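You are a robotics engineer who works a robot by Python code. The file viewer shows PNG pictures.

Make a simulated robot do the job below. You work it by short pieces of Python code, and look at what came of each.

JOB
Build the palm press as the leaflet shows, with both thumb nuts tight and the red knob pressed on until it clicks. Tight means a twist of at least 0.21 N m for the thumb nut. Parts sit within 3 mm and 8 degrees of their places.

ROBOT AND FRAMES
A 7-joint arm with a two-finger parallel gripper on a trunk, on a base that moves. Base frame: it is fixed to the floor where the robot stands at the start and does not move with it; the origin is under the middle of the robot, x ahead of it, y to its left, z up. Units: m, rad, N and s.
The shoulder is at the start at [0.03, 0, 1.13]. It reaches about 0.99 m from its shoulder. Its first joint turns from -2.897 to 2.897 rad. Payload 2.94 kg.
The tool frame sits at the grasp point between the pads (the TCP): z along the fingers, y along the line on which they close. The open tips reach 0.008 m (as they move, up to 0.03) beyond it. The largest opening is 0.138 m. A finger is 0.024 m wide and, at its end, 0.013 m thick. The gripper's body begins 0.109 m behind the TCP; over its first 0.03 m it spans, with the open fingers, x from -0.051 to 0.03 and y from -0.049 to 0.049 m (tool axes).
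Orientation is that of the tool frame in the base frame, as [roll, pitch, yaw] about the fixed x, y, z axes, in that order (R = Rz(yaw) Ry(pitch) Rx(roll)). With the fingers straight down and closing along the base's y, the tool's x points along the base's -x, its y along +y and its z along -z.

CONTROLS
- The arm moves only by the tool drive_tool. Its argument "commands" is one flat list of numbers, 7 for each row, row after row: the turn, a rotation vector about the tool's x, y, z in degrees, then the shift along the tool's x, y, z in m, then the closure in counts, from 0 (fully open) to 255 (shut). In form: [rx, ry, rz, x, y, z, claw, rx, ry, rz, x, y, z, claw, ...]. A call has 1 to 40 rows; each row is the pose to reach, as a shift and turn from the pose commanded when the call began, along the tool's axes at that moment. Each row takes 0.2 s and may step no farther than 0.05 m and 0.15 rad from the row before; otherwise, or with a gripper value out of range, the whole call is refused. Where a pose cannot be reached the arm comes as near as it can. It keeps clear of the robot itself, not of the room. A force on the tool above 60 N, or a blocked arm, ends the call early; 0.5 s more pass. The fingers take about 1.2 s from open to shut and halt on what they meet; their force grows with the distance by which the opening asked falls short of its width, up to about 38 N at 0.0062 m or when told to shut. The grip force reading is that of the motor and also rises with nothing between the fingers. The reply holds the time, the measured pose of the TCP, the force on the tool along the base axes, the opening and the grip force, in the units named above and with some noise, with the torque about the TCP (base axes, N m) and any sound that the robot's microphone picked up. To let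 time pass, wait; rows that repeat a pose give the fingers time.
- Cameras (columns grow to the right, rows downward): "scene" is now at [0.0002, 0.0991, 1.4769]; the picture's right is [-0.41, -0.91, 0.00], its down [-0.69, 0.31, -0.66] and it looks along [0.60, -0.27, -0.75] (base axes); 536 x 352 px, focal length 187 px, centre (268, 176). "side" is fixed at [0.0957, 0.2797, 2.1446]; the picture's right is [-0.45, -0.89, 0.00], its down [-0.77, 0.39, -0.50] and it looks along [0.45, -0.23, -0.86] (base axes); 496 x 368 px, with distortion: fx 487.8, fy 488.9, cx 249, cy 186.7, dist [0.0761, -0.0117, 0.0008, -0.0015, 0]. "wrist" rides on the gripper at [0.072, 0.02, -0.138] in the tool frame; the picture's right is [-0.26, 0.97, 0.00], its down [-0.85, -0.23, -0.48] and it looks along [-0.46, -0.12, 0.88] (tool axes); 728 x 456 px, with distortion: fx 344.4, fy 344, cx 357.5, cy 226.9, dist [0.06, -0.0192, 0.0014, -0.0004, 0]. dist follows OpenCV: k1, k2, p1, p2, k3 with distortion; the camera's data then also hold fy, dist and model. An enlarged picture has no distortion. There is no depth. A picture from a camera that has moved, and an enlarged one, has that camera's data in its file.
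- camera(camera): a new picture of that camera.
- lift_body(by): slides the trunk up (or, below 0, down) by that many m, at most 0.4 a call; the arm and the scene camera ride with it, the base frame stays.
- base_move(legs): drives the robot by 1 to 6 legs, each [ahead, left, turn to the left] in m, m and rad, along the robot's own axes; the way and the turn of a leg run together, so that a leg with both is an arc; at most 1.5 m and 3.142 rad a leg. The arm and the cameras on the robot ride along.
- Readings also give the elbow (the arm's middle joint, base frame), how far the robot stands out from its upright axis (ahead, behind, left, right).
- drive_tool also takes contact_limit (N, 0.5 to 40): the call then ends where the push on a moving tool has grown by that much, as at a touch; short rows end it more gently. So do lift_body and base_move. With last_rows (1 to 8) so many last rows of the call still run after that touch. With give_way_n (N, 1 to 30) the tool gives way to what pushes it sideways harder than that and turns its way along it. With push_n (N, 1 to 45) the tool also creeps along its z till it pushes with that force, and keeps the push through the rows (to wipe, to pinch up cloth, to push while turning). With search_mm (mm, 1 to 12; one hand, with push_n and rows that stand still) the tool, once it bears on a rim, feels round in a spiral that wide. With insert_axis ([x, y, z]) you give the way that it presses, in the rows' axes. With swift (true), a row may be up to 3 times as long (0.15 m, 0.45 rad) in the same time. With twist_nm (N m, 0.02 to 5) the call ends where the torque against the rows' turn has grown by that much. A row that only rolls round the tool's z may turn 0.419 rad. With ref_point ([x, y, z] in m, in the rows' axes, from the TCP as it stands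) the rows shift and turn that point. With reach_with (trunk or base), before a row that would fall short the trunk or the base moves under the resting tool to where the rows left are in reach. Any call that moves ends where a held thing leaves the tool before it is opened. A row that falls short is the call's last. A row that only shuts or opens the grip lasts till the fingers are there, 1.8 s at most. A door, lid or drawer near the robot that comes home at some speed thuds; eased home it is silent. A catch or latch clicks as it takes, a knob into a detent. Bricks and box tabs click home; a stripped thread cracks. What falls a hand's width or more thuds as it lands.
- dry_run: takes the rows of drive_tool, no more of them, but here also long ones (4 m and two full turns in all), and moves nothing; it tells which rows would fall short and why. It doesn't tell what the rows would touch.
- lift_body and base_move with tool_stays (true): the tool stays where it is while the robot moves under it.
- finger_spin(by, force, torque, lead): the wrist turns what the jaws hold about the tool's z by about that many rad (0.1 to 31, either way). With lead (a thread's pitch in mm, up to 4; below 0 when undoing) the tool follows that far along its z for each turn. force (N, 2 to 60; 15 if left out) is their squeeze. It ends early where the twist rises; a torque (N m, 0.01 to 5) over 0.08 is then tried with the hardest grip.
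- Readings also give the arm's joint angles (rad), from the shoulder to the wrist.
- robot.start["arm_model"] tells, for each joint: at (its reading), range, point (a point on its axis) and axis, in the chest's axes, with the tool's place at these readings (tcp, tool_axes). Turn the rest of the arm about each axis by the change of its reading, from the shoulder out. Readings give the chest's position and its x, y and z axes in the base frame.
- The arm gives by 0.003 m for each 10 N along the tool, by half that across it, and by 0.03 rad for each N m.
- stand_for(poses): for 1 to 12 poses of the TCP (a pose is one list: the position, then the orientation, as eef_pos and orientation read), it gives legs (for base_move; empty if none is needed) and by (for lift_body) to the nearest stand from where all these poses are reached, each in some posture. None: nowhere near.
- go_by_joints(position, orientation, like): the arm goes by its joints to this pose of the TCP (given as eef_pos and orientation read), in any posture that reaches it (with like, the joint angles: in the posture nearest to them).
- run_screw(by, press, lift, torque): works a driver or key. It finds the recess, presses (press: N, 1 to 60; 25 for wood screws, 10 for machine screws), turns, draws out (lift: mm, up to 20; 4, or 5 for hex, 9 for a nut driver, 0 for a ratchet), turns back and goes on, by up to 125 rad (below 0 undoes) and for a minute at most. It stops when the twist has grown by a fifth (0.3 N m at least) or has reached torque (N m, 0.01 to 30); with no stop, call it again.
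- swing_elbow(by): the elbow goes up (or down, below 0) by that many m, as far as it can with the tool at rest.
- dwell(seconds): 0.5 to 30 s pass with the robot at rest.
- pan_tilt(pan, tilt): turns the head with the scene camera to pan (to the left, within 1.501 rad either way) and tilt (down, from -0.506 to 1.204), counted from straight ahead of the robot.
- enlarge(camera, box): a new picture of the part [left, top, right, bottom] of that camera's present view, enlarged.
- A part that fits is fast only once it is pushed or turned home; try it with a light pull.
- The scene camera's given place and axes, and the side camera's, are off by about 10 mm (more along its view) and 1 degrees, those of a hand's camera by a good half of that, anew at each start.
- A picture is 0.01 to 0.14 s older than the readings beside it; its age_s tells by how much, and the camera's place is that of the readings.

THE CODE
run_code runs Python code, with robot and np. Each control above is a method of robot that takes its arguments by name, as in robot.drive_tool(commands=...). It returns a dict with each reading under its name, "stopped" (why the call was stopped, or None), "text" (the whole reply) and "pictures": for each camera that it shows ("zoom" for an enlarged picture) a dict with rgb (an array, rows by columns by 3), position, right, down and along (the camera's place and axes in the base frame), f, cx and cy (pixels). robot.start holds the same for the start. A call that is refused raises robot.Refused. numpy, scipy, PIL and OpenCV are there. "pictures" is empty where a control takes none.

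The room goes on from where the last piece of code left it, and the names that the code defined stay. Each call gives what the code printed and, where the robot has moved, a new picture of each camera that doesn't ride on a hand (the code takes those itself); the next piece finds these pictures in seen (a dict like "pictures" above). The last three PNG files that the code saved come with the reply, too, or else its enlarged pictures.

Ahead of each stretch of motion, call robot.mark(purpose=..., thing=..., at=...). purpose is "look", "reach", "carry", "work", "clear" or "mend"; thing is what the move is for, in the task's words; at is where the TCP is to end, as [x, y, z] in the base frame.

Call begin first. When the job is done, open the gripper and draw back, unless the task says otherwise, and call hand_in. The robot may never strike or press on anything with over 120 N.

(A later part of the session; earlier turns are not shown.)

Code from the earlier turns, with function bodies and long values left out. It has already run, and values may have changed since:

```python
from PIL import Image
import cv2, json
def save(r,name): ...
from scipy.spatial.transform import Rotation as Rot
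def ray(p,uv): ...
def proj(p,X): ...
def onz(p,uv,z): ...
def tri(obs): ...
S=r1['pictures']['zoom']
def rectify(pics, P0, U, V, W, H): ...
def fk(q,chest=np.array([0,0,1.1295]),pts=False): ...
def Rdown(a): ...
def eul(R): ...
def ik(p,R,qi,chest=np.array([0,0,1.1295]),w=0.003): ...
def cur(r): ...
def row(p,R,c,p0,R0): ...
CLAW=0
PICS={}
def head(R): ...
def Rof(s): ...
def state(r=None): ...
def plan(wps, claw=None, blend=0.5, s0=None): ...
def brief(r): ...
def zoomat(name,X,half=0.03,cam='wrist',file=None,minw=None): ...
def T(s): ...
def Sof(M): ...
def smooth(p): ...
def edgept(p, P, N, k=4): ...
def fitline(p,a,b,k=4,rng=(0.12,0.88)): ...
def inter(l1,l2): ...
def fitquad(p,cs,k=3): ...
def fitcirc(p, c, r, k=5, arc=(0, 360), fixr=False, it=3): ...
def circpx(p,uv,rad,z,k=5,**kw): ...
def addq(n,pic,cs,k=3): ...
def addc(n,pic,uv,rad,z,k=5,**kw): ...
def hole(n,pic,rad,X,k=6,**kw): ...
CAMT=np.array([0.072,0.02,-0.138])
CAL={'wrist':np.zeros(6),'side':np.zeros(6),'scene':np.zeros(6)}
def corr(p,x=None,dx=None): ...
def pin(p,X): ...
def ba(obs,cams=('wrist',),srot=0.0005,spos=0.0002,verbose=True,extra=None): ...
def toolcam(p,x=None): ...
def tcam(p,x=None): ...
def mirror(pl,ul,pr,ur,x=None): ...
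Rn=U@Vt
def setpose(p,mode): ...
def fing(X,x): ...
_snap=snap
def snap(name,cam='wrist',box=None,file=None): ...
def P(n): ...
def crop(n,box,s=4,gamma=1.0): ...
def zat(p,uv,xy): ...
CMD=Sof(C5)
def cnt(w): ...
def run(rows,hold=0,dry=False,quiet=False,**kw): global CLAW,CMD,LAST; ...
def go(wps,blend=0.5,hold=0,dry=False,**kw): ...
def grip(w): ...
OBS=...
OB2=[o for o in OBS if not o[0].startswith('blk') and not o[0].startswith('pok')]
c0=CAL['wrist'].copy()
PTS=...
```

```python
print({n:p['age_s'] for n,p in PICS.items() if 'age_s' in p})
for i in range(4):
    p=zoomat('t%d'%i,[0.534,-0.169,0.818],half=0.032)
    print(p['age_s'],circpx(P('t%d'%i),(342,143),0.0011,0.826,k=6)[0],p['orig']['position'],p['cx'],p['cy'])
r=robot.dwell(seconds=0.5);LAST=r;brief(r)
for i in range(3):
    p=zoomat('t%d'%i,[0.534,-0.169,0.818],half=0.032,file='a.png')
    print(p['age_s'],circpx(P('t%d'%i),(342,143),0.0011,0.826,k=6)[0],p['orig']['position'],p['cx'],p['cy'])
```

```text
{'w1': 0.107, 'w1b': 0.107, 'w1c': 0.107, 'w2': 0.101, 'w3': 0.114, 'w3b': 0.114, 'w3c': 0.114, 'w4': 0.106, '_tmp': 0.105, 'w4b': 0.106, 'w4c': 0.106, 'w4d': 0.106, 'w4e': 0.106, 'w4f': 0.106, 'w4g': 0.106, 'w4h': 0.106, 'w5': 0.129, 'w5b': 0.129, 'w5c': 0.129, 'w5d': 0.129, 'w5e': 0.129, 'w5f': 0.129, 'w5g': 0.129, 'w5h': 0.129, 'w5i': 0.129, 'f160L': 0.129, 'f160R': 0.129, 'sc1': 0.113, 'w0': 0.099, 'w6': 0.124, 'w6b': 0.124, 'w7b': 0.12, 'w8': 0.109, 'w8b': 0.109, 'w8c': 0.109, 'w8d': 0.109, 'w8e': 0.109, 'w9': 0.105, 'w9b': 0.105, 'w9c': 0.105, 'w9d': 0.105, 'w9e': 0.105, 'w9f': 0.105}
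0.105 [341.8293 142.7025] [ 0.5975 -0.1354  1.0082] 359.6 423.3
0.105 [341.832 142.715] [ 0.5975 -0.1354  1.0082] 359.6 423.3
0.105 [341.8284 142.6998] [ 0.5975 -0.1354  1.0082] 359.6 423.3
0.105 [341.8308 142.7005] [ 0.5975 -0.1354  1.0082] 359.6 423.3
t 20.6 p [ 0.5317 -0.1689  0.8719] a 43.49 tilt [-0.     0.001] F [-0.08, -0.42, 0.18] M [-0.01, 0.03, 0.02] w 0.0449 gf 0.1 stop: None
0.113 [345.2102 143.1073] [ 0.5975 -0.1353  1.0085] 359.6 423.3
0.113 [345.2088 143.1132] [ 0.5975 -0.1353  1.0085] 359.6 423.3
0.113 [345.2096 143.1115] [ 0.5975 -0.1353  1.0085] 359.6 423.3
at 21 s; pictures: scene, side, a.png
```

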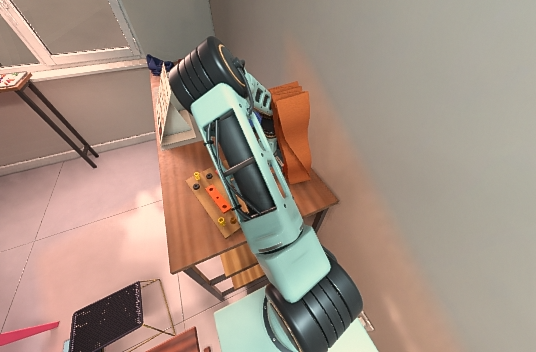

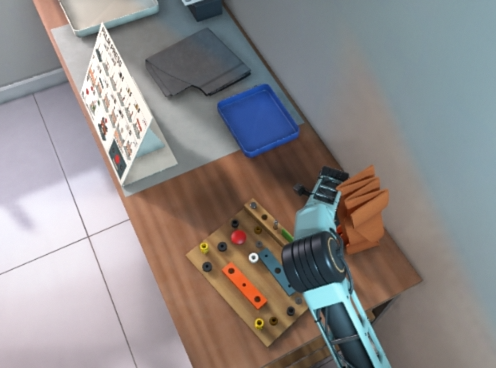

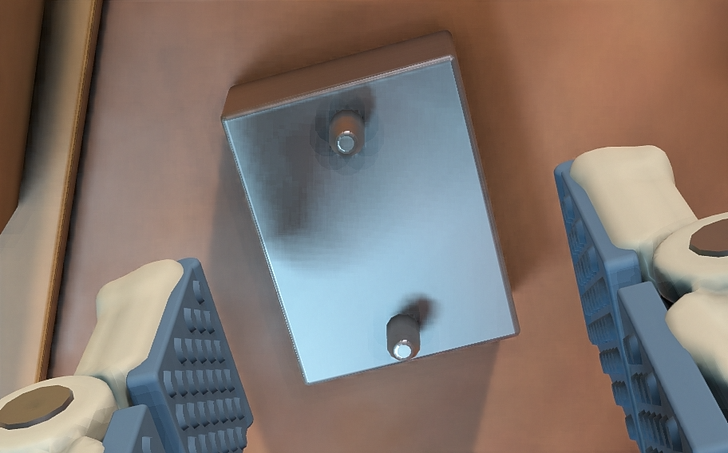

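```python
p=snap('s2','side',box=[180,190,345,355])
a=S['rgb'].astype(float);b=p['rgb'].astype(float)
Image.fromarray(cv2.resize(np.hstack([b.astype(np.uint8),(128+(b-a)).clip(0,255).astype(np.uint8)]),None,fx=1.6,fy=1.6,interpolation=cv2.INTER_CUBIC)).save('a.png')
OBS=[o for o in OBS if not(o[0] in('wash2','white') and o[1]=='w5f')]
CAL['wrist']=c0.copy()
old=[o for o in OBS if o[1][:2] not in('w8','w9') and not o[0].startswith('blk') and not o[0].startswith('pok')]
PT0=ba(old,extra=fing,srot=0.002,spos=0.001,verbose=False)
for o in OBS:
    if o[1][:2] in('w8','w9') and o[0] in PT0:print(o[0],o[1],(onz(P(o[1]),o[2],PT0[o[0]][2])-PT0[o[0]])[:2],PT0[o[0]])
```

```text
wrist [ 0.0078  0.0009 -0.0009 -0.0051  0.0033 -0.0018] sd [0.0026 0.0035 0.0013 0.0008 0.0011 0.0018]
rms px 0.27670705294755854 worst [('oc', 'w5e', array([-0.6, -1. ])), ('wash1', 'w1c', array([ 0.4, -0.8])), ('pin0', 'w1c', array([-0.4,  0.7])), ('oc', 'w4d', array([-0.5,  0.7])), ('pin1', 'w1c', array([-0.5,  0.6]))]
wash1 w9d [-0.0015 -0.0004] [ 0.3954 -0.0311  0.81  ]
ph0 w9d [-0.0016 -0.0004] [ 0.407  -0.0895  0.8161]
ph1 w9d [-0.0014 -0.0004] [ 0.4197 -0.1189  0.8165]
bh2 w9f [-0.0015 -0.0002] [ 0.4957 -0.0198  0.8171]
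lab0 w9c [-0.0013 -0.0006] [ 0.5535 -0.2393  0.8182]
lab1 w9c [-0.001   0.0003] [ 0.623  -0.2386  0.8214]
lab2 w9c [-0.0011 -0.0001] [ 0.6233 -0.253   0.8199]
lab3 w9c [-0.0021 -0.0013] [ 0.5538 -0.2538  0.8164]
barc w9d [-0.0019  0.    ] [ 0.4231 -0.0487  0.8167]
rack w9f [-0.0009 -0.0005] [ 0.5057 -0.1194  0.8385]
lab0 w8b [ 0.0028 -0.0011] [ 0.5535 -0.2393  0.8182]
lab3 w8b [ 0.0018 -0.0009] [ 0.5538 -0.2538  0.8164]
bh3 w8e [ 0.0021 -0.0019] [ 0.5502 -0.0117  0.8166]
at 21 s; pictures: a.png
```

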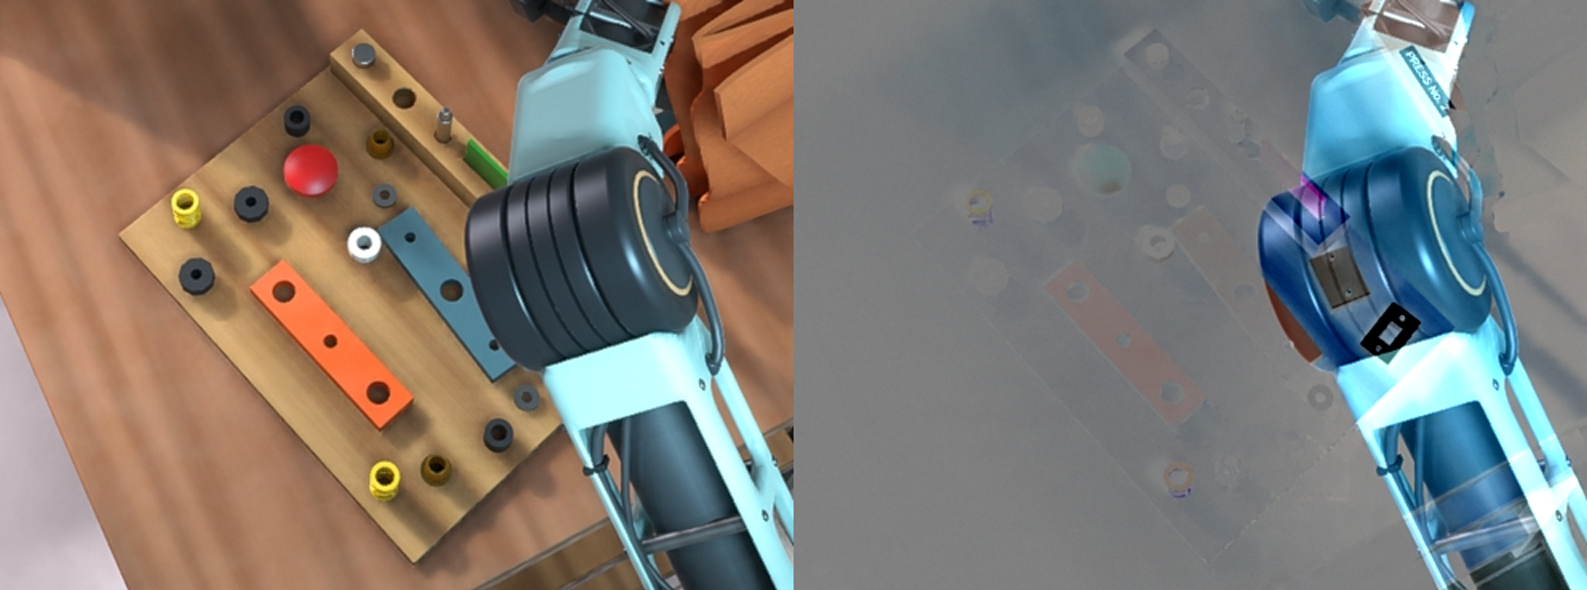

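```python
def setpose(p,mode):
    if p.get('cam')!='wrist':return
    if 'orig' not in p:p['orig']={k:np.array(p[k]) for k in ('position','right','down','along')}
    p.update(p['orig'])
    M=T(p['tcp']);R=M[:3,:3]
    if mode=='cmd' and 'cmd' not in p:mode='eef'
    if mode in('eef','cmd'):
        p.update(position=(M[:3,3] if mode=='eef' else p['cmd'][:3])+R@CAMT,right=R@Rn[:,0],down=R@Rn[:,1],along=R@Rn[:,2])
def snap(name,cam='wrist',box=None,file=None):
    p=_snap(name,cam,box,file);p['cmd']=CMD.copy();setpose(p,'cmd');return p
def P(n,mode='cmd'):
    q=dict(PICS[n]);setpose(q,mode);return corr(q)
for p in PICS.values():setpose(p,'pic')
good=[o for o in OBS if o[1][:2]!='w8' and not o[0].startswith('blk') and not o[0].startswith('pok')]
CAL['wrist']=c0.copy();PTS=ba(good,extra=fing,srot=0.002,spos=0.001)
for n,X in PTS.items():print(n,X)
zoomat('w9g',[0.534,-0.169,0.818],half=0.032)
def pins(pic,u0,u1,d=0.032,z=0.825):
    p=P(pic);U=[circpx(p,u,0.0011,z,k=5)[0] for u in (u0,u1)]
    a,b=[onz(p,u,z) for u in U];z=p['position'][2]-(p['position'][2]-z)*d/np.linalg.norm(a-b)
    a,b=[onz(p,u,z) for u in U];return (a+b)/2,np.degrees(np.arctan2(*(a-b)[[1,0]]))
c,h=pins('w9g',(345,143),(402,350));print(c,h)
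robot.mark(purpose='mend',thing='grey die block',at=[c[0],c[1],0.831])
go([([c[0],c[1],0.862],h,0.06),([c[0],c[1],0.838],h,0.06)],blend=0.3)
go([([c[0],c[1],0.824],h,0.01)],blend=0.1,contact_limit=2.5)
zoomat('w10',[c[0],c[1],0.818],half=0.035,file='a.png');
```

```text
wrist [ 0.0066 -0.0002 -0.0008 -0.0049  0.003  -0.0017] sd [0.0022 0.0029 0.0013 0.0006 0.001  0.0018]
rms px 0.26897676553547667 worst [('oc', 'w5e', array([-0.6, -1.1])), ('pin0', 'w1c', array([-0.4,  0.8])), ('oc', 'w4d', array([-0.5,  0.7])), ('pin1', 'w1c', array([-0.5,  0.6])), ('postF', 'w1b', array([0.7, 0.1]))]
[[-0.0002  0.0004 -0.0011 -0.0002  0.     -0.0003]
 [-0.0007  0.0014  0.0004 -0.0003 -0.0004  0.0006]
 [ 0.      0.     -0.0002  0.0003 -0.      0.0002]
 [ 0.0002  0.0005  0.0068 -0.      0.0005 -0.0001]
 [ 0.0015 -0.0004 -0.0022  0.0003 -0.0001 -0.0014]
 [-0.0009 -0.0011 -0.0007 -0.     -0.      0.0008]]
barc [ 0.4217 -0.0502  0.8169]
bh1 [ 0.4395 -0.0295  0.817 ]
bh2 [ 0.4942 -0.0214  0.8169]
bh3 [ 0.5487 -0.0133  0.8164]
lab0 [ 0.5519 -0.2412  0.8177]
lab1 [ 0.6218 -0.241   0.8189]
lab2 [ 0.622  -0.2553  0.818 ]
lab3 [ 0.5518 -0.2552  0.8179]
oc [0.4327 0.0455 0.8184]
od [0.4223 0.0807 0.8158]
ph0 [ 0.4053 -0.0911  0.8157]
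ph1 [ 0.418  -0.1206  0.8159]
pin0 [ 0.4527 -0.0913  0.8286]
pin1 [ 0.4846 -0.0944  0.8287]
postF [ 0.6422 -0.2864  0.9295]
rack [ 0.5042 -0.1212  0.8373]
spac1 [0.3771 0.0025 0.821 ]
spr1 [0.3847 0.0967 0.8354]
wash1 [ 0.3937 -0.0327  0.8096]
[ 0.528  -0.1685  0.818 ] 43.97086638868312
t 21.9 p [ 0.5276 -0.1682  0.8384] a 43.95 tilt [-0.     0.003] F [-0.2, 0.1, 0.0] M [-0.01, 0.01, 0.03] w 0.0449 gf 0.1 stop: None
    ["joints allow a turn about the tool's z of: [1.745, -5.76]"]
    err [-0.0004  0.0003  0.0004 -0.0251 -0.0002  0.0025]
t 23.8 p [ 0.5269 -0.1696  0.8308] a 43.95 tilt [-0.002  0.001] F [-0.6, -0.1, -0.3] M [-0.03, 0.0, -0.02] w 0.0449 gf 0.1 stop: stopped in row 7: the force on the tool changed by as much as was asked; the commanded pose now lies on the row's line, as far along as the tool got
    ["joints allow a turn about the tool's z of: [1.745, -5.76]", "stopped in row 7: the force on the tool changed by as much as was asked; the commanded pose now lies on the row's line, as far along as the tool got"]
    err [0. 0. 0. 0. 0. 0.]
at 24 s; pictures: scene, side, a.png
```

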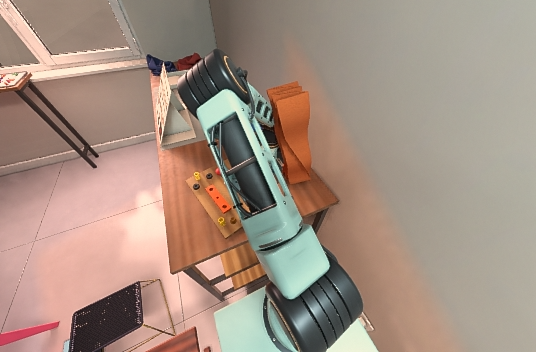

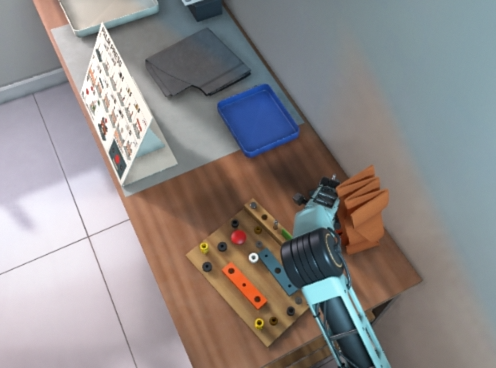

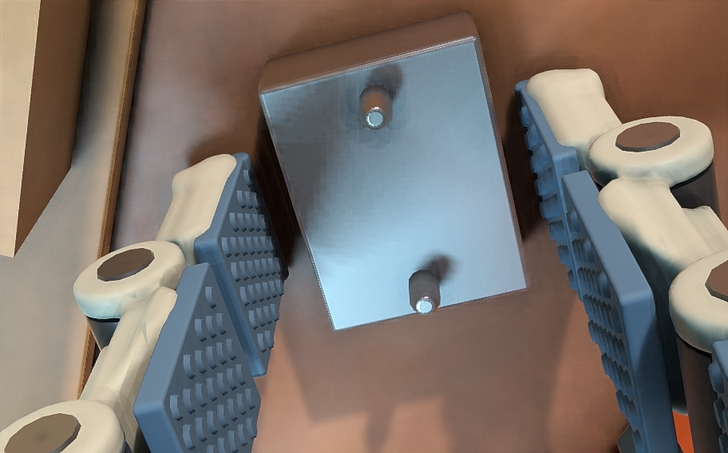

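```python
CMD=np.array([c[0],c[1],0.8308,h,0,0]);PICS['w10']['cmd']=CMD.copy()
def run(rows,hold=0,dry=False,quiet=False,**kw):
    global LAST,CLAW,CMD
    rows=rows+[rows[-1]]*hold
    while rows:
        ch,rows=rows[:40],rows[40:]
        p0,R0=CMD[:3],Rof(CMD)
        cmd=[float(v) for st,c in ch for v in row(st[:3],Rof(st),c,p0,R0)]
        if dry:
            print(robot.dry_run(commands=cmd)['text']);return
        prev=CMD.copy();LAST=robot.drive_tool(commands=cmd,**kw);CLAW=ch[-1][1];CMD=np.array(ch[-1][0],float)
        st=LAST['stopped']
        if st and "row's line" in st:
            pts=[prev]+[np.array(s) for s,_ in ch];m=state();best=None
            for a,b in zip(pts[:-1],pts[1:]):
                d=(b-a)[:3];t=np.clip((m-a)[:3]@d/max(d@d,1e-12),0,1);x=a+t*(b-a);e=np.linalg.norm((x-m)[:3])
                if best is None or e<best[0]:best=(e,x)
            CMD=best[1];break
        if st or any(k in kw for k in ('push_n','give_way_n','search_mm')):
            CMD=state();break
    if not quiet: brief(LAST);print('    err',(state()-CMD).round(4))
    return LAST
def brief(r):
    s=state(r)
    print('t',r['time_s'],'p',s[:3].round(4),'a %.2f'%s[3],'tilt',s[4:].round(3),'F',r.get('mean force',r['wrist_force']),'M',r['moment'],'w',r['grip_width'],'gf',r['finger_force'])
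    extra=[l for l in r['text'].split('\n') if l.split(':')[0] not in ('time_s','eef_pos','orientation','wrist_force','moment','grip_width','finger_force','joint angles','elbow','trunk travel left (down, up)','robot x, y, heading','stands out','chest position','chest axes','head pan, tilt','mean force',"joints allow a turn about the tool's z of")]
    if extra:print('   ',extra)
def up(dz): return CMD[:3]+[0,0,dz]
def tpins(pic,u0,u1,d=0.032):
    p=P(pic);U=[circpx(p,u,0.0011,p['cmd'][2]-0.008,k=2.5)[0] for u in (u0,u1)]
    t=tcam(PICS[pic]);a,b=[onz(t,u,0.008) for u in U];z=t['position'][2]+(0.008-t['position'][2])*d/np.linalg.norm(a-b)
    a,b=[onz(t,u,z) for u in U];return (a+b)/2,np.degrees(np.arctan2(*(a-b)[[1,0]])),U
print(tpins('w10',(375,118),(425,306)))
s=CMD.copy();s[2]+=0.0027
run([(s,CLAW),(s,cnt(0.026))])
zoomat('w11',[c[0],c[1],0.818],half=0.035,file='a.png')
robot.mark(purpose='carry',thing='grey die block',at=[0.589,-0.2835,0.853])
go([(up(0.02),h,0.06)],blend=0.3,hold=2)
zoomat('w12',up(-0.015),half=0.035,file='b.png');
```

```text
(array([0.0038, 0.0013, 0.0072]), np.float64(0.9977614284106745), [array([374.3496, 118.3873]), array([423.5336, 306.2747])])
t 25.2 p [ 0.5277 -0.1682  0.8336] a 43.95 tilt [-0.002  0.001] F [-0.1, 0.4, 2.0] M [0.0, 0.03, 0.01] w 0.034 gf 37.5
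    err [-0.0003  0.0003  0.0001 -0.025  -0.0018  0.001 ]
t 26.5 p [ 0.5261 -0.1696  0.8522] a 43.95 tilt [-0.002  0.001] F [0.34, 0.11, -1.97] M [-0.01, -0.01, 0.0] w 0.034 gf 37.3
    err [-0.0019 -0.0011 -0.0013 -0.025  -0.0018  0.001 ]
at 27 s; pictures: scene, side, a.png, b.png
```

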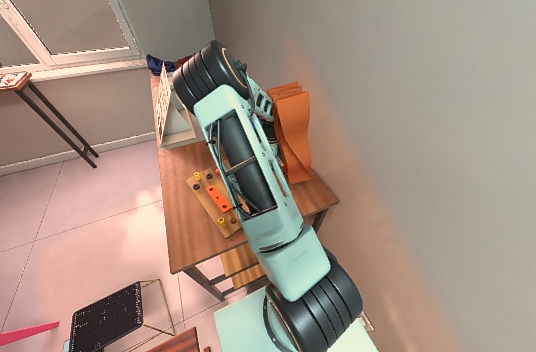

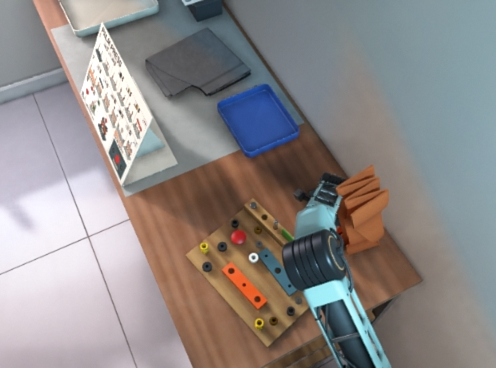

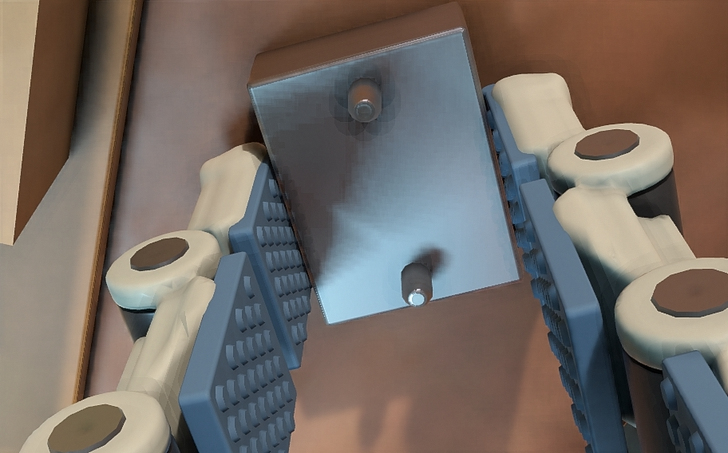

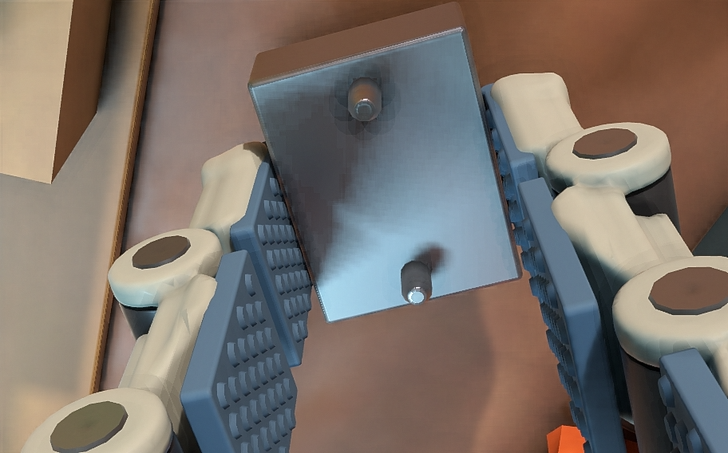

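```python
print(tpins('w11',(364,108),(416,298)));print(tpins('w12',(364,107),(416,296)))
go([([0.545,-0.18,0.872],30,0.1),([0.583,-0.21,0.872],0,0.12),([0.585,-0.285,0.872],0,0.10)],blend=0.5)
print(LAST['joint angles'],LAST['elbow'])
snap('w13',file='a.png');zoomat('w13b',up(-0.03)+[0.01,0,0],half=0.042,file='b.png');
```

```text
(array([0.0052, 0.0004, 0.0076]), np.float64(0.8678392603284931), [array([364.3359, 105.8919]), array([415.8319, 298.6592])])
(array([0.005 , 0.0004, 0.0079]), np.float64(0.9174883542083321), [array([364.6012, 105.6979]), array([415.4132, 296.6237])])
t 29.3 p [ 0.5841 -0.2854  0.8713] a 0.06 tilt [-0.001 -0.001] F [0.3, 0.6, -2.3] M [0.01, 0.01, 0.02] w 0.034 gf 37.0
    err [-0.0009 -0.0004 -0.0007  0.0573 -0.0006 -0.001 ]
[0.038, 1.127, -0.85, 1.215, 0.84, 1.147, 2.22] [0.3622, -0.0374, 1.2652]
at 29 s; pictures: scene, side, a.png, b.png
```

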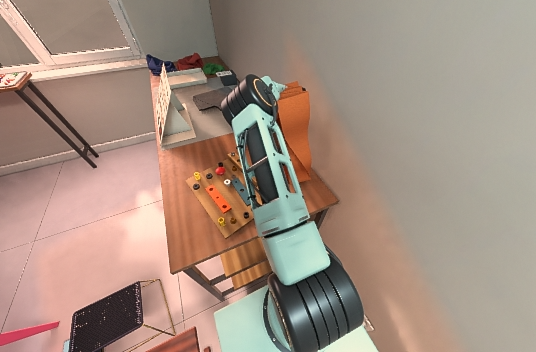

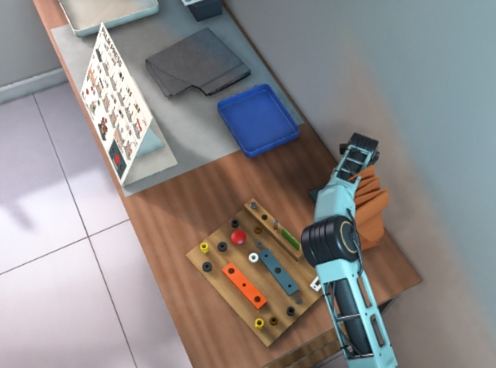

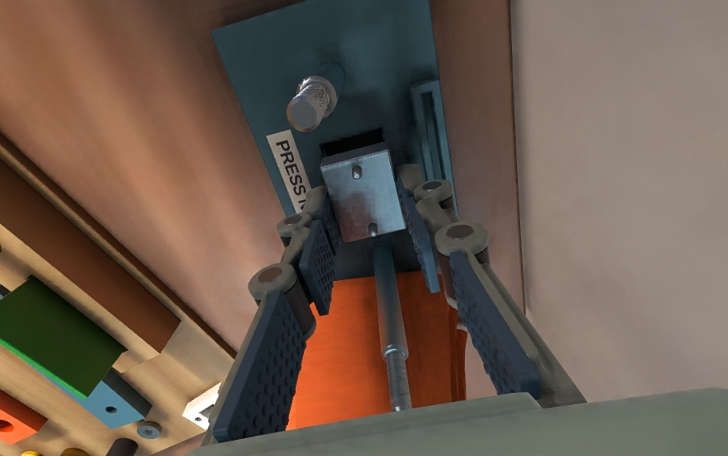

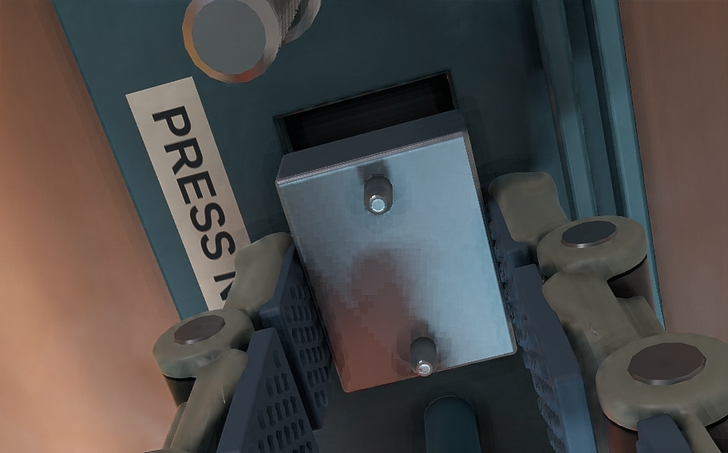

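```python
ZB=0.8183
q=fitquad(PICS['w9c'],[(315,276),(434,133),(533,198),(405,326)],k=1.5)
Q=np.array([onz(P('w9c','pic'),u,ZB) for u in q]);print(Q,Q.mean(0),[np.linalg.norm(Q[i]-Q[i-1]).round(4) for i in range(4)])
Q=np.array([onz(P('w9c','pic'),u,ZB) for u in [(315,276),(434,133),(533,198),(405,326)]]);print(Q,Q.mean(0))
print('label',[onz(P('w9c','pic'),o[2],ZB) for o in OBS if o[1]=='w9c'])
zoomat('w13c',up(-0.04)+[0.022,0,0],half=0.012,file='a.png')
p=P('w13b')
print('label now',onz(p,(125.5,95),ZB),onz(p,(191.5,77),ZB),'pocket',onz(p,(274,117),ZB),onz(p,(451,68),ZB))
m,hh,U=tpins('w13b',(377,205),(425,368));print(m,hh)
M=T(np.r_[CMD[:3],state()[3:]]);print('block centre',M[:3,:3]@m+M[:3,3])
zt_=CMD[2]-m[2]-0.007
print('top corners',[onz(p,u,zt_) for u in [(275,182),(467,129),(517,352),(345,392)]])
print('bottom corners',[onz(p,u,zt_-0.016) for u in [(283,156),(461,109)]])
Image.fromarray(crop('w13c',[0,0,728,453],1.5,0.6)).save('a.png')
```

```text
[[ 0.5646 -0.267   0.8183]
 [ 0.6103 -0.267   0.8183]
 [ 0.6093 -0.3025  0.8183]
 [ 0.5646 -0.3013  0.8183]] [ 0.5872 -0.2844  0.8183] [np.float64(0.0343), np.float64(0.0458), np.float64(0.0356), np.float64(0.0448)]
[[ 0.5643 -0.2677  0.8183]
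 [ 0.61   -0.2669  0.8183]
 [ 0.6098 -0.3032  0.8183]
 [ 0.5645 -0.3018  0.8183]] [ 0.5872 -0.2849  0.8183]
label [array([ 0.5521, -0.2402,  0.8183]), array([ 0.6217, -0.2404,  0.8183]), array([ 0.6217, -0.2544,  0.8183]), array([ 0.552 , -0.2542,  0.8183])]
label now [ 0.6251 -0.2383  0.8183] [ 0.625  -0.2523  0.8183] pocket [ 0.6131 -0.2656  0.8183] [ 0.6133 -0.3024  0.8183]
[0.0036 0.0001 0.01  ] 0.237182888697819
block centre [ 0.5886 -0.2851  0.862 ]
top corners [array([ 0.6107, -0.2688,  0.855 ]), array([ 0.6111, -0.3022,  0.855 ]), array([ 0.5679, -0.302 ,  0.855 ]), array([ 0.5679, -0.2688,  0.855 ])]
bottom corners [array([ 0.6104, -0.2686,  0.839 ]), array([ 0.6104, -0.3022,  0.839 ])]
at 29 s; pictures: a.png
```

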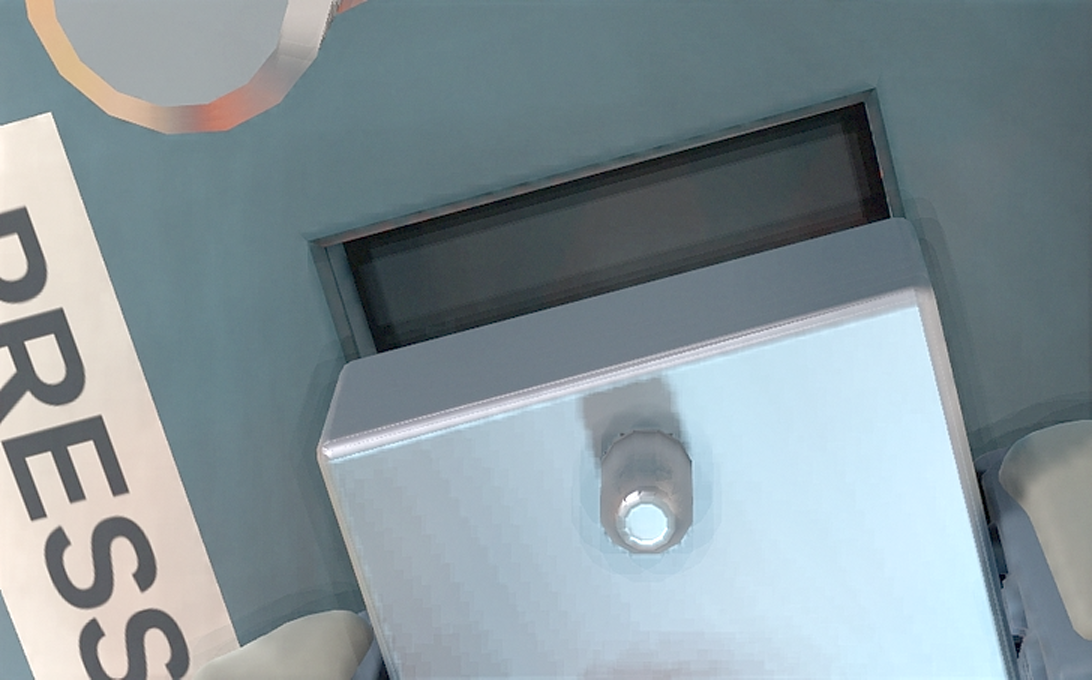

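```python
def nat(pic,u): p=PICS[pic];return (np.array(u)-[p['cx'],p['cy']])/p['f']*0.17
print([nat('w12',u) for u in tpins('w12',(364,107),(416,296))[2]],[nat('w13b',u) for u in U])
print('slot wall foot',onz(P('w9c','pic'),(632,176),ZB),onz(P('w9c','pic'),(411,396),ZB))
robot.mark(purpose='carry',thing='grey die block',at=[0.5863,-0.2836,0.8485])
go([([0.5863,-0.2836,0.856],-0.1,0.04)],blend=0.3)
zoomat('w14',up(-0.03)+[0.022,0,0],half=0.012)
Image.fromarray(crop('w14',[0,0,728,453],1.2,0.6)).save('a.png')
```

```text
[array([-0.0004, -0.026 ]), array([0.0075, 0.0035])] [array([-0.0004, -0.0253]), array([0.0077, 0.0036])]
slot wall foot [ 0.6265 -0.3213  0.8183] [ 0.5471 -0.3215  0.8183]
t 30.6 p [ 0.5846 -0.2842  0.8547] a 0.17 tilt [-0.001 -0.001] F [-0.2, -0.2, -1.8] M [-0.01, 0.0, 0.02] w 0.034 gf 37.2
    err [-0.0017 -0.0006 -0.0013  0.2719 -0.0006 -0.001 ]
at 31 s; pictures: scene, side, a.png
```

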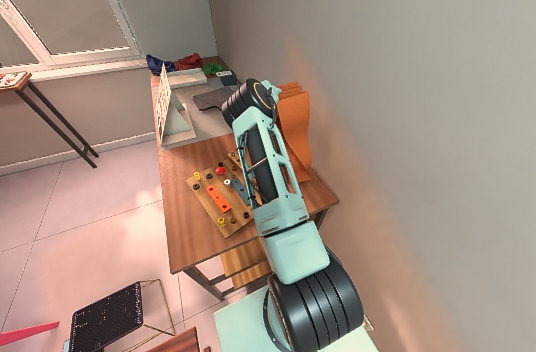

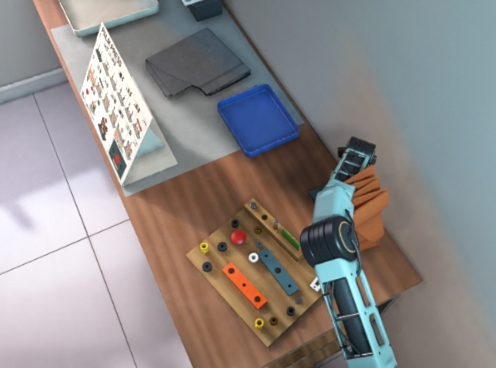

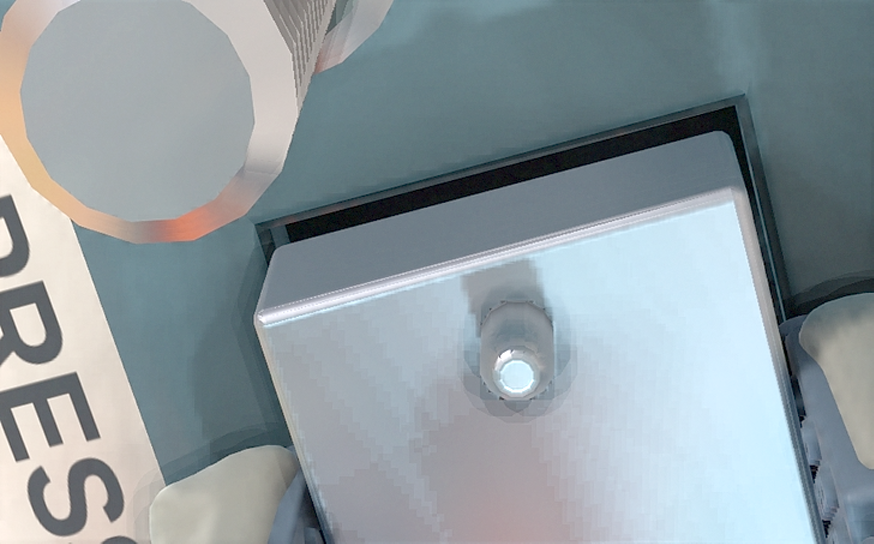

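```python
p=P('w14');a=[onz(p,np.array(u)/1.2-0.1,ZB) for u in [(255,223),(745,95)]];b=[onz(p,np.array(u)/1.2-0.1,CMD[2]-0.0328) for u in [(271,249),(729,130)]]
print(a,b);d=(a[0]+a[1])/2-(b[0]+b[1])/2-[0.0014,0,0];print(d,np.linalg.norm(a[0]-a[1]),np.linalg.norm(b[0]-b[1]))
t=CMD[:3]+[np.clip(d[0],-0.0015,0.0015),np.clip(d[1],-0.0015,0.0015),0]
go([([t[0],t[1],0.8535],-0.1,0.01),([t[0],t[1],0.845],-0.1,0.01)],blend=0.1,contact_limit=4)
zoomat('w15',up(-0.03)+[0.012,0,0],half=0.03)
Image.fromarray(crop('w15',[0,0,728,453],1.2,0.6)).save('a.png')
```

```text
[array([ 0.6128, -0.2656,  0.8183]), array([ 0.6127, -0.3025,  0.8183])] [array([ 0.6119, -0.267 ,  0.8232]), array([ 0.6118, -0.3008,  0.8232])]
[-0.0005 -0.0002 -0.0049] 0.03689067370266086 0.03373364527502833
t 32.3 p [ 0.5835 -0.2833  0.8496] a 0.17 tilt [-0.001 -0.001] F [0.7, 0.1, -0.1] M [0.02, 0.03, 0.05] w 0.034 gf 37.4
    ["stopped in row 6: the force on the tool changed by as much as was asked; the commanded pose now lies on the row's line, as far along as the tool got"]
    err [-0.0023  0.0005  0.      0.2719 -0.0006 -0.001 ]
at 32 s; pictures: scene, side, a.png
```

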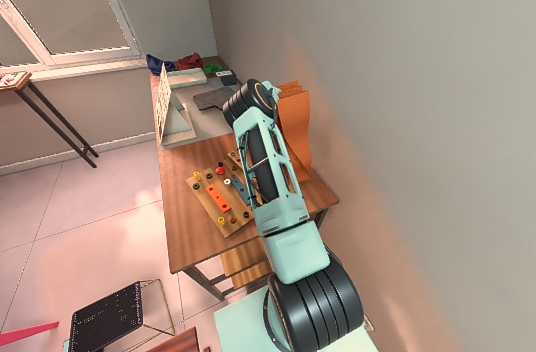

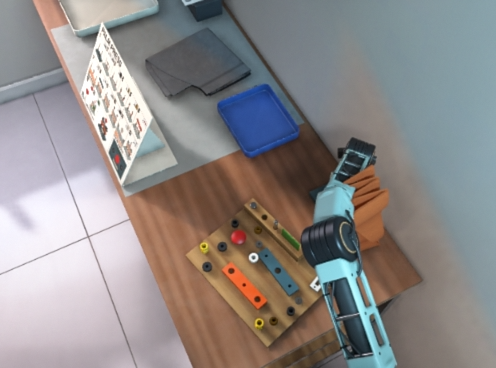

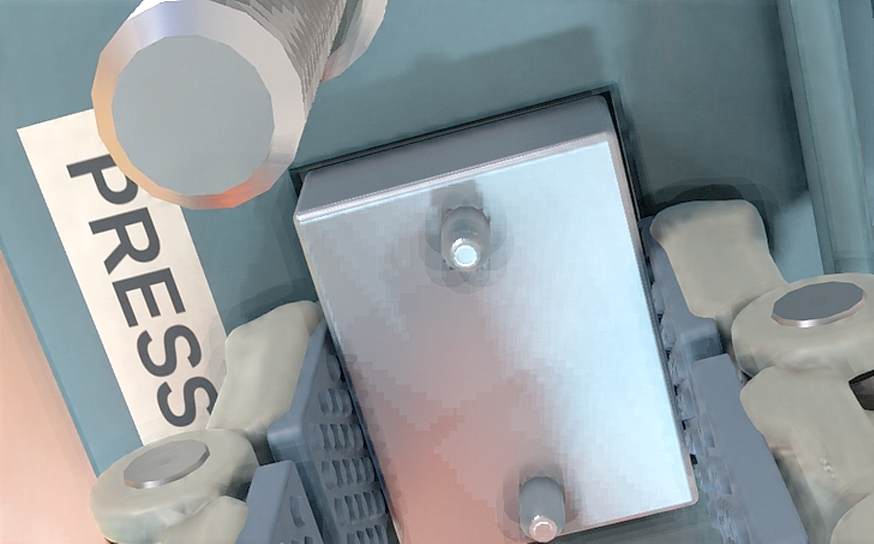

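```python
robot.mark(purpose='clear',thing='grey die block',at=list(up(0.001)))
s=CMD.copy();s[2]+=0.0005
run([(s,cnt(0.039)),(s,cnt(0.039))])
zoomat('w16',up(-0.03)+[0.005,0,0],half=0.033)
Image.fromarray(crop('w16',[0,0,728,453],1.2,0.6)).save('a.png')
```

```text
t 33.1 p [ 0.5835 -0.2833  0.8498] a 0.17 tilt [ 0.002 -0.001] F [0.1, 0.1, 0.4] M [0.0, -0.01, -0.02] w 0.0392 gf 0.0
    err [-0.0023  0.0005 -0.0003  0.2719  0.0016 -0.001 ]
at 33 s; pictures: scene, side, a.png
```

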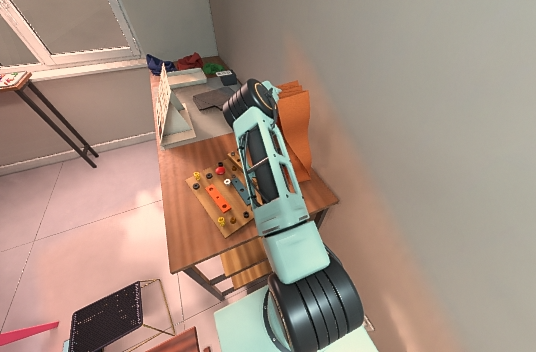

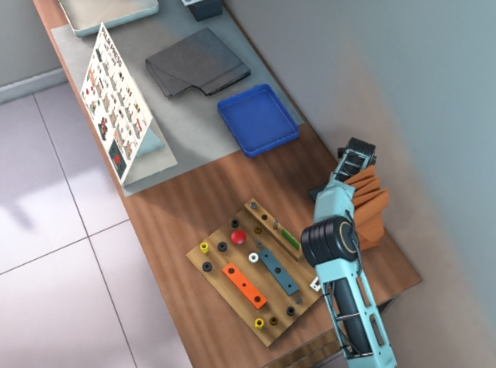

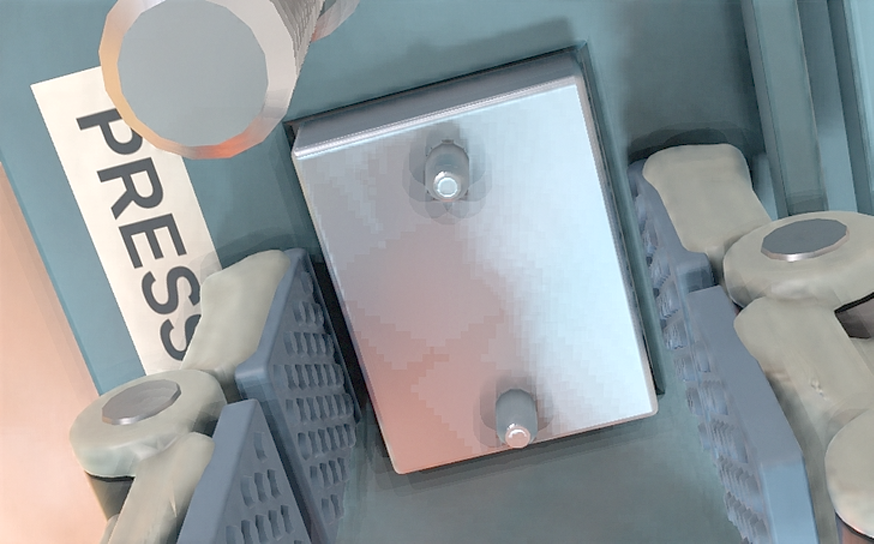

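```python
m,hh,U=tpins('w16',(372,156),(431,363));print(m,hh,'pin top z',state()[2]-m[2])
p=P('w16');print([onz(p,u,0.8355) for u in U])
robot.mark(purpose='reach',thing='white die plate',at=[0.4137,-0.105,0.838])
go([(up(0.035),0,0.12),([0.575,-0.205,0.90],10,0.2),([0.45,-0.13,0.90],95,0.2),([0.4137,-0.105,0.866],113.3,0.12)],blend=0.5)
snap('w17',file='a.png');zoomat('w17b',[0.4137,-0.105,0.816],half=0.03,file='b.png');
```

```text
[0.0039 0.0004 0.014 ] 0.0478164418003582 pin top z 0.8357890702336511
[array([ 0.6055, -0.284 ,  0.8355]), array([ 0.5734, -0.2841,  0.8355])]
t 37.4 p [ 0.4127 -0.1066  0.8647] a 113.39 tilt [-0.001 -0.004] F [-0.7, 0.2, 0.1] M [0.0, -0.03, 0.0] w 0.0392 gf 0.1
    err [-0.001  -0.0016 -0.0013  0.0887 -0.0013 -0.0045]
at 37 s; pictures: scene, side, a.png, b.png
```

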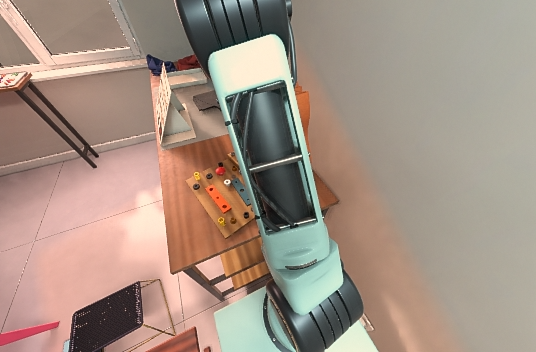

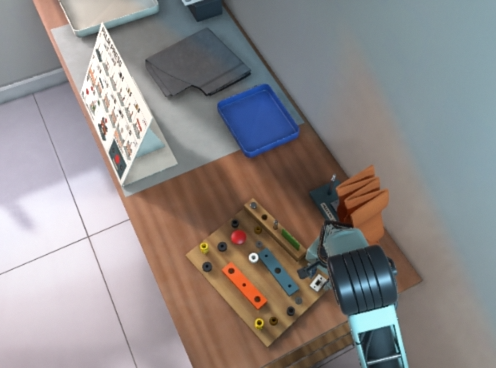

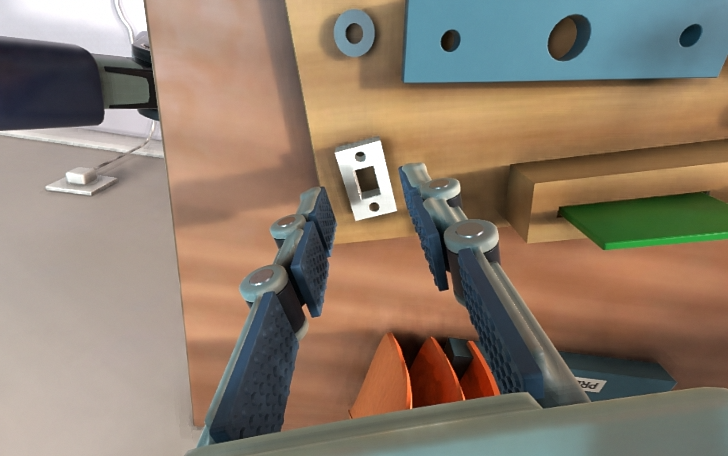

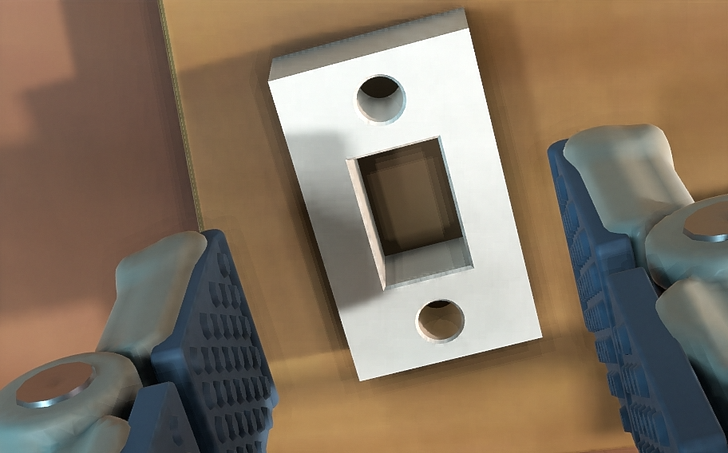

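```python
def addc(n,pic,uv,rad,z,k=5,**kw):
    u,r,q=circpx(P(pic),uv,rad,z,k,**kw)
    if q>0.7:OBS.append((n,pic,u))
    print(n,pic,u.round(1),'r %.4f q %.2f'%(r,q));return u
def hole(n,pic,rad,X,k=10,**kw): return addc(n,pic,proj(P(pic,'pic'),X)[0],rad,X[2],k,**kw)
def two(p,U,d,z):
    a,b=[onz(p,u,z) for u in U];z=p['position'][2]-(p['position'][2]-z)*d/np.linalg.norm(a-b)
    a,b=[onz(p,u,z) for u in U];return (a+b)/2,np.degrees(np.arctan2(*(a-b)[[1,0]]))
U=[addc('ph0','w17b',(381,98),0.0029,0.816,k=3),addc('ph1','w17b',(440,321),0.0029,0.816,k=3)]
c,h=two(P('w17b'),U,0.032,0.816);print(c,h)
snap('w17c',box=[320,0,500,112]);snap('w17d',box=[520,0,728,130])
hole('wash1','w17c',0.0099,PTS['wash1']);hole('bh1','w17c',0.0046,PTS['bh1']);hole('bh2','w17d',0.0095,PTS['bh2']);hole('bh3','w17d',0.0046,PTS['bh3'])
for p in PICS.values():setpose(p,'pic')
def goodobs(): return [o for o in OBS if o[1][:2]!='w8' and not o[0].startswith('blk') and not o[0].startswith('pok') and not o[0].startswith('pinA')]
PTS=ba(goodobs(),extra=fing,srot=0.002,spos=0.001)
c,h=two(P('w17b'),U,0.032,0.816);print(c,h,PTS['ph0'],PTS['ph1'],np.linalg.norm(PTS['ph0']-PTS['ph1']))
print('thickness',zat(P('w17b'),(464,8),onz(P('w17b'),(469,29),c[2])))
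```

```text
ph0 w17b [381.4  98.9] r 0.0031 q 0.60
ph1 w17b [441.3 320.2] r 0.0032 q 0.78
[ 0.415  -0.1036  0.8186] 113.29327935899464
wash1 w17c [139.  133.7] r 0.0101 q 1.00
bh1 w17c [527.2 164.4] r 0.0047 q 0.93
bh2 w17d [181.7 132.8] r 0.0096 q 0.88
bh3 w17d [587.1 131.2] r 0.0047 q 0.75
wrist [ 0.0069 -0.0008 -0.0008 -0.0048  0.0031 -0.0017] sd [0.0021 0.0022 0.0013 0.0005 0.001  0.0017]
rms px 0.26354848361852634 worst [('oc', 'w5e', array([-0.6, -1.1])), ('pin0', 'w1c', array([-0.4,  0.8])), ('oc', 'w4d', array([-0.5,  0.7])), ('pin1', 'w1c', array([-0.5,  0.5])), ('wash1', 'w5c', array([0.7, 0.1]))]
[[ 0.0001  0.0003 -0.0001 -0.0002  0.     -0.0006]
 [-0.0003  0.0002 -0.0011 -0.0001 -0.     -0.0004]
 [-0.0008  0.0012  0.0004 -0.0002 -0.0004  0.0005]
 [ 0.0001  0.0001 -0.0002  0.0003  0.      0.0004]
 [ 0.0002  0.0004  0.0069 -0.      0.0006  0.0002]
 [ 0.0015 -0.0004 -0.0022  0.0003 -0.0001 -0.0012]
 [-0.0009 -0.0009 -0.0007 -0.      0.      0.0009]]
[ 0.415  -0.1036  0.8185] 113.2799170693869 [ 0.4053 -0.0911  0.816 ] [ 0.4181 -0.1206  0.8162] 0.032140106019846904
thickness (np.float64(0.8076195113844938), np.float64(1.110585789016847e-05))
at 37 s; pictures: 191_zoom.png, 192_zoom.png
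```

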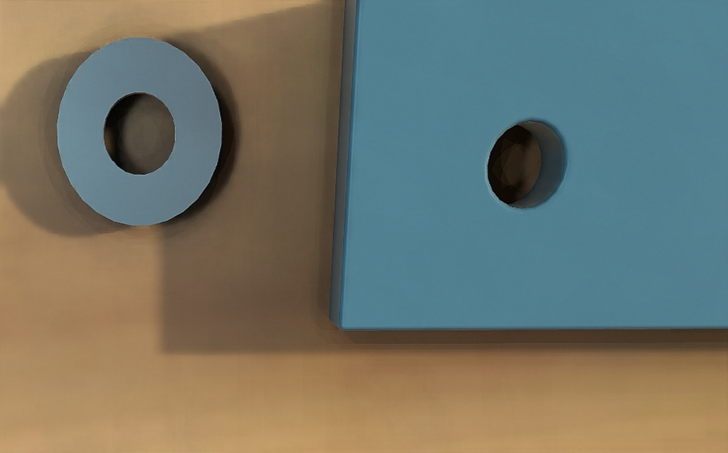

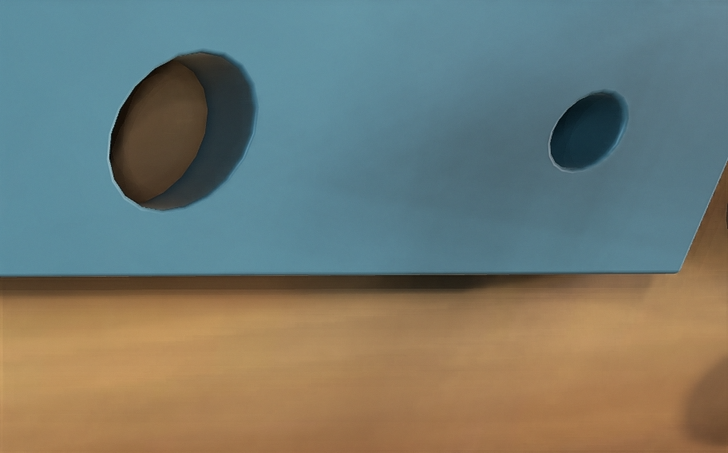

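```python
robot.mark(purpose='reach',thing='white die plate',at=[0.4147,-0.104,0.839])
go([([0.4147,-0.104,0.839],113.3,0.06)],blend=0.3)
zg=state()[2]
grip(0.016)
zoomat('w18',up(-0.022),half=0.03,file='a.png')
```

```text
t 38.5 p [ 0.4149 -0.1043  0.8385] a 113.27 tilt [-0.    -0.002] F [-0.2, 0.1, -0.1] M [-0.01, -0.02, -0.02] w 0.0392 gf 0.1
    err [ 0.0002 -0.0003 -0.0005 -0.0262 -0.0003 -0.0019]
t 39.3 p [ 0.4148 -0.1044  0.8386] a 113.27 tilt [-0.    -0.002] F [0.08, 0.28, 0.16] M [0.01, 0.04, 0.03] w 0.026 gf 34.8
    err [ 0.0001 -0.0004 -0.0004 -0.0262 -0.0003 -0.0019]
at 39 s; pictures: scene, side, a.png
```

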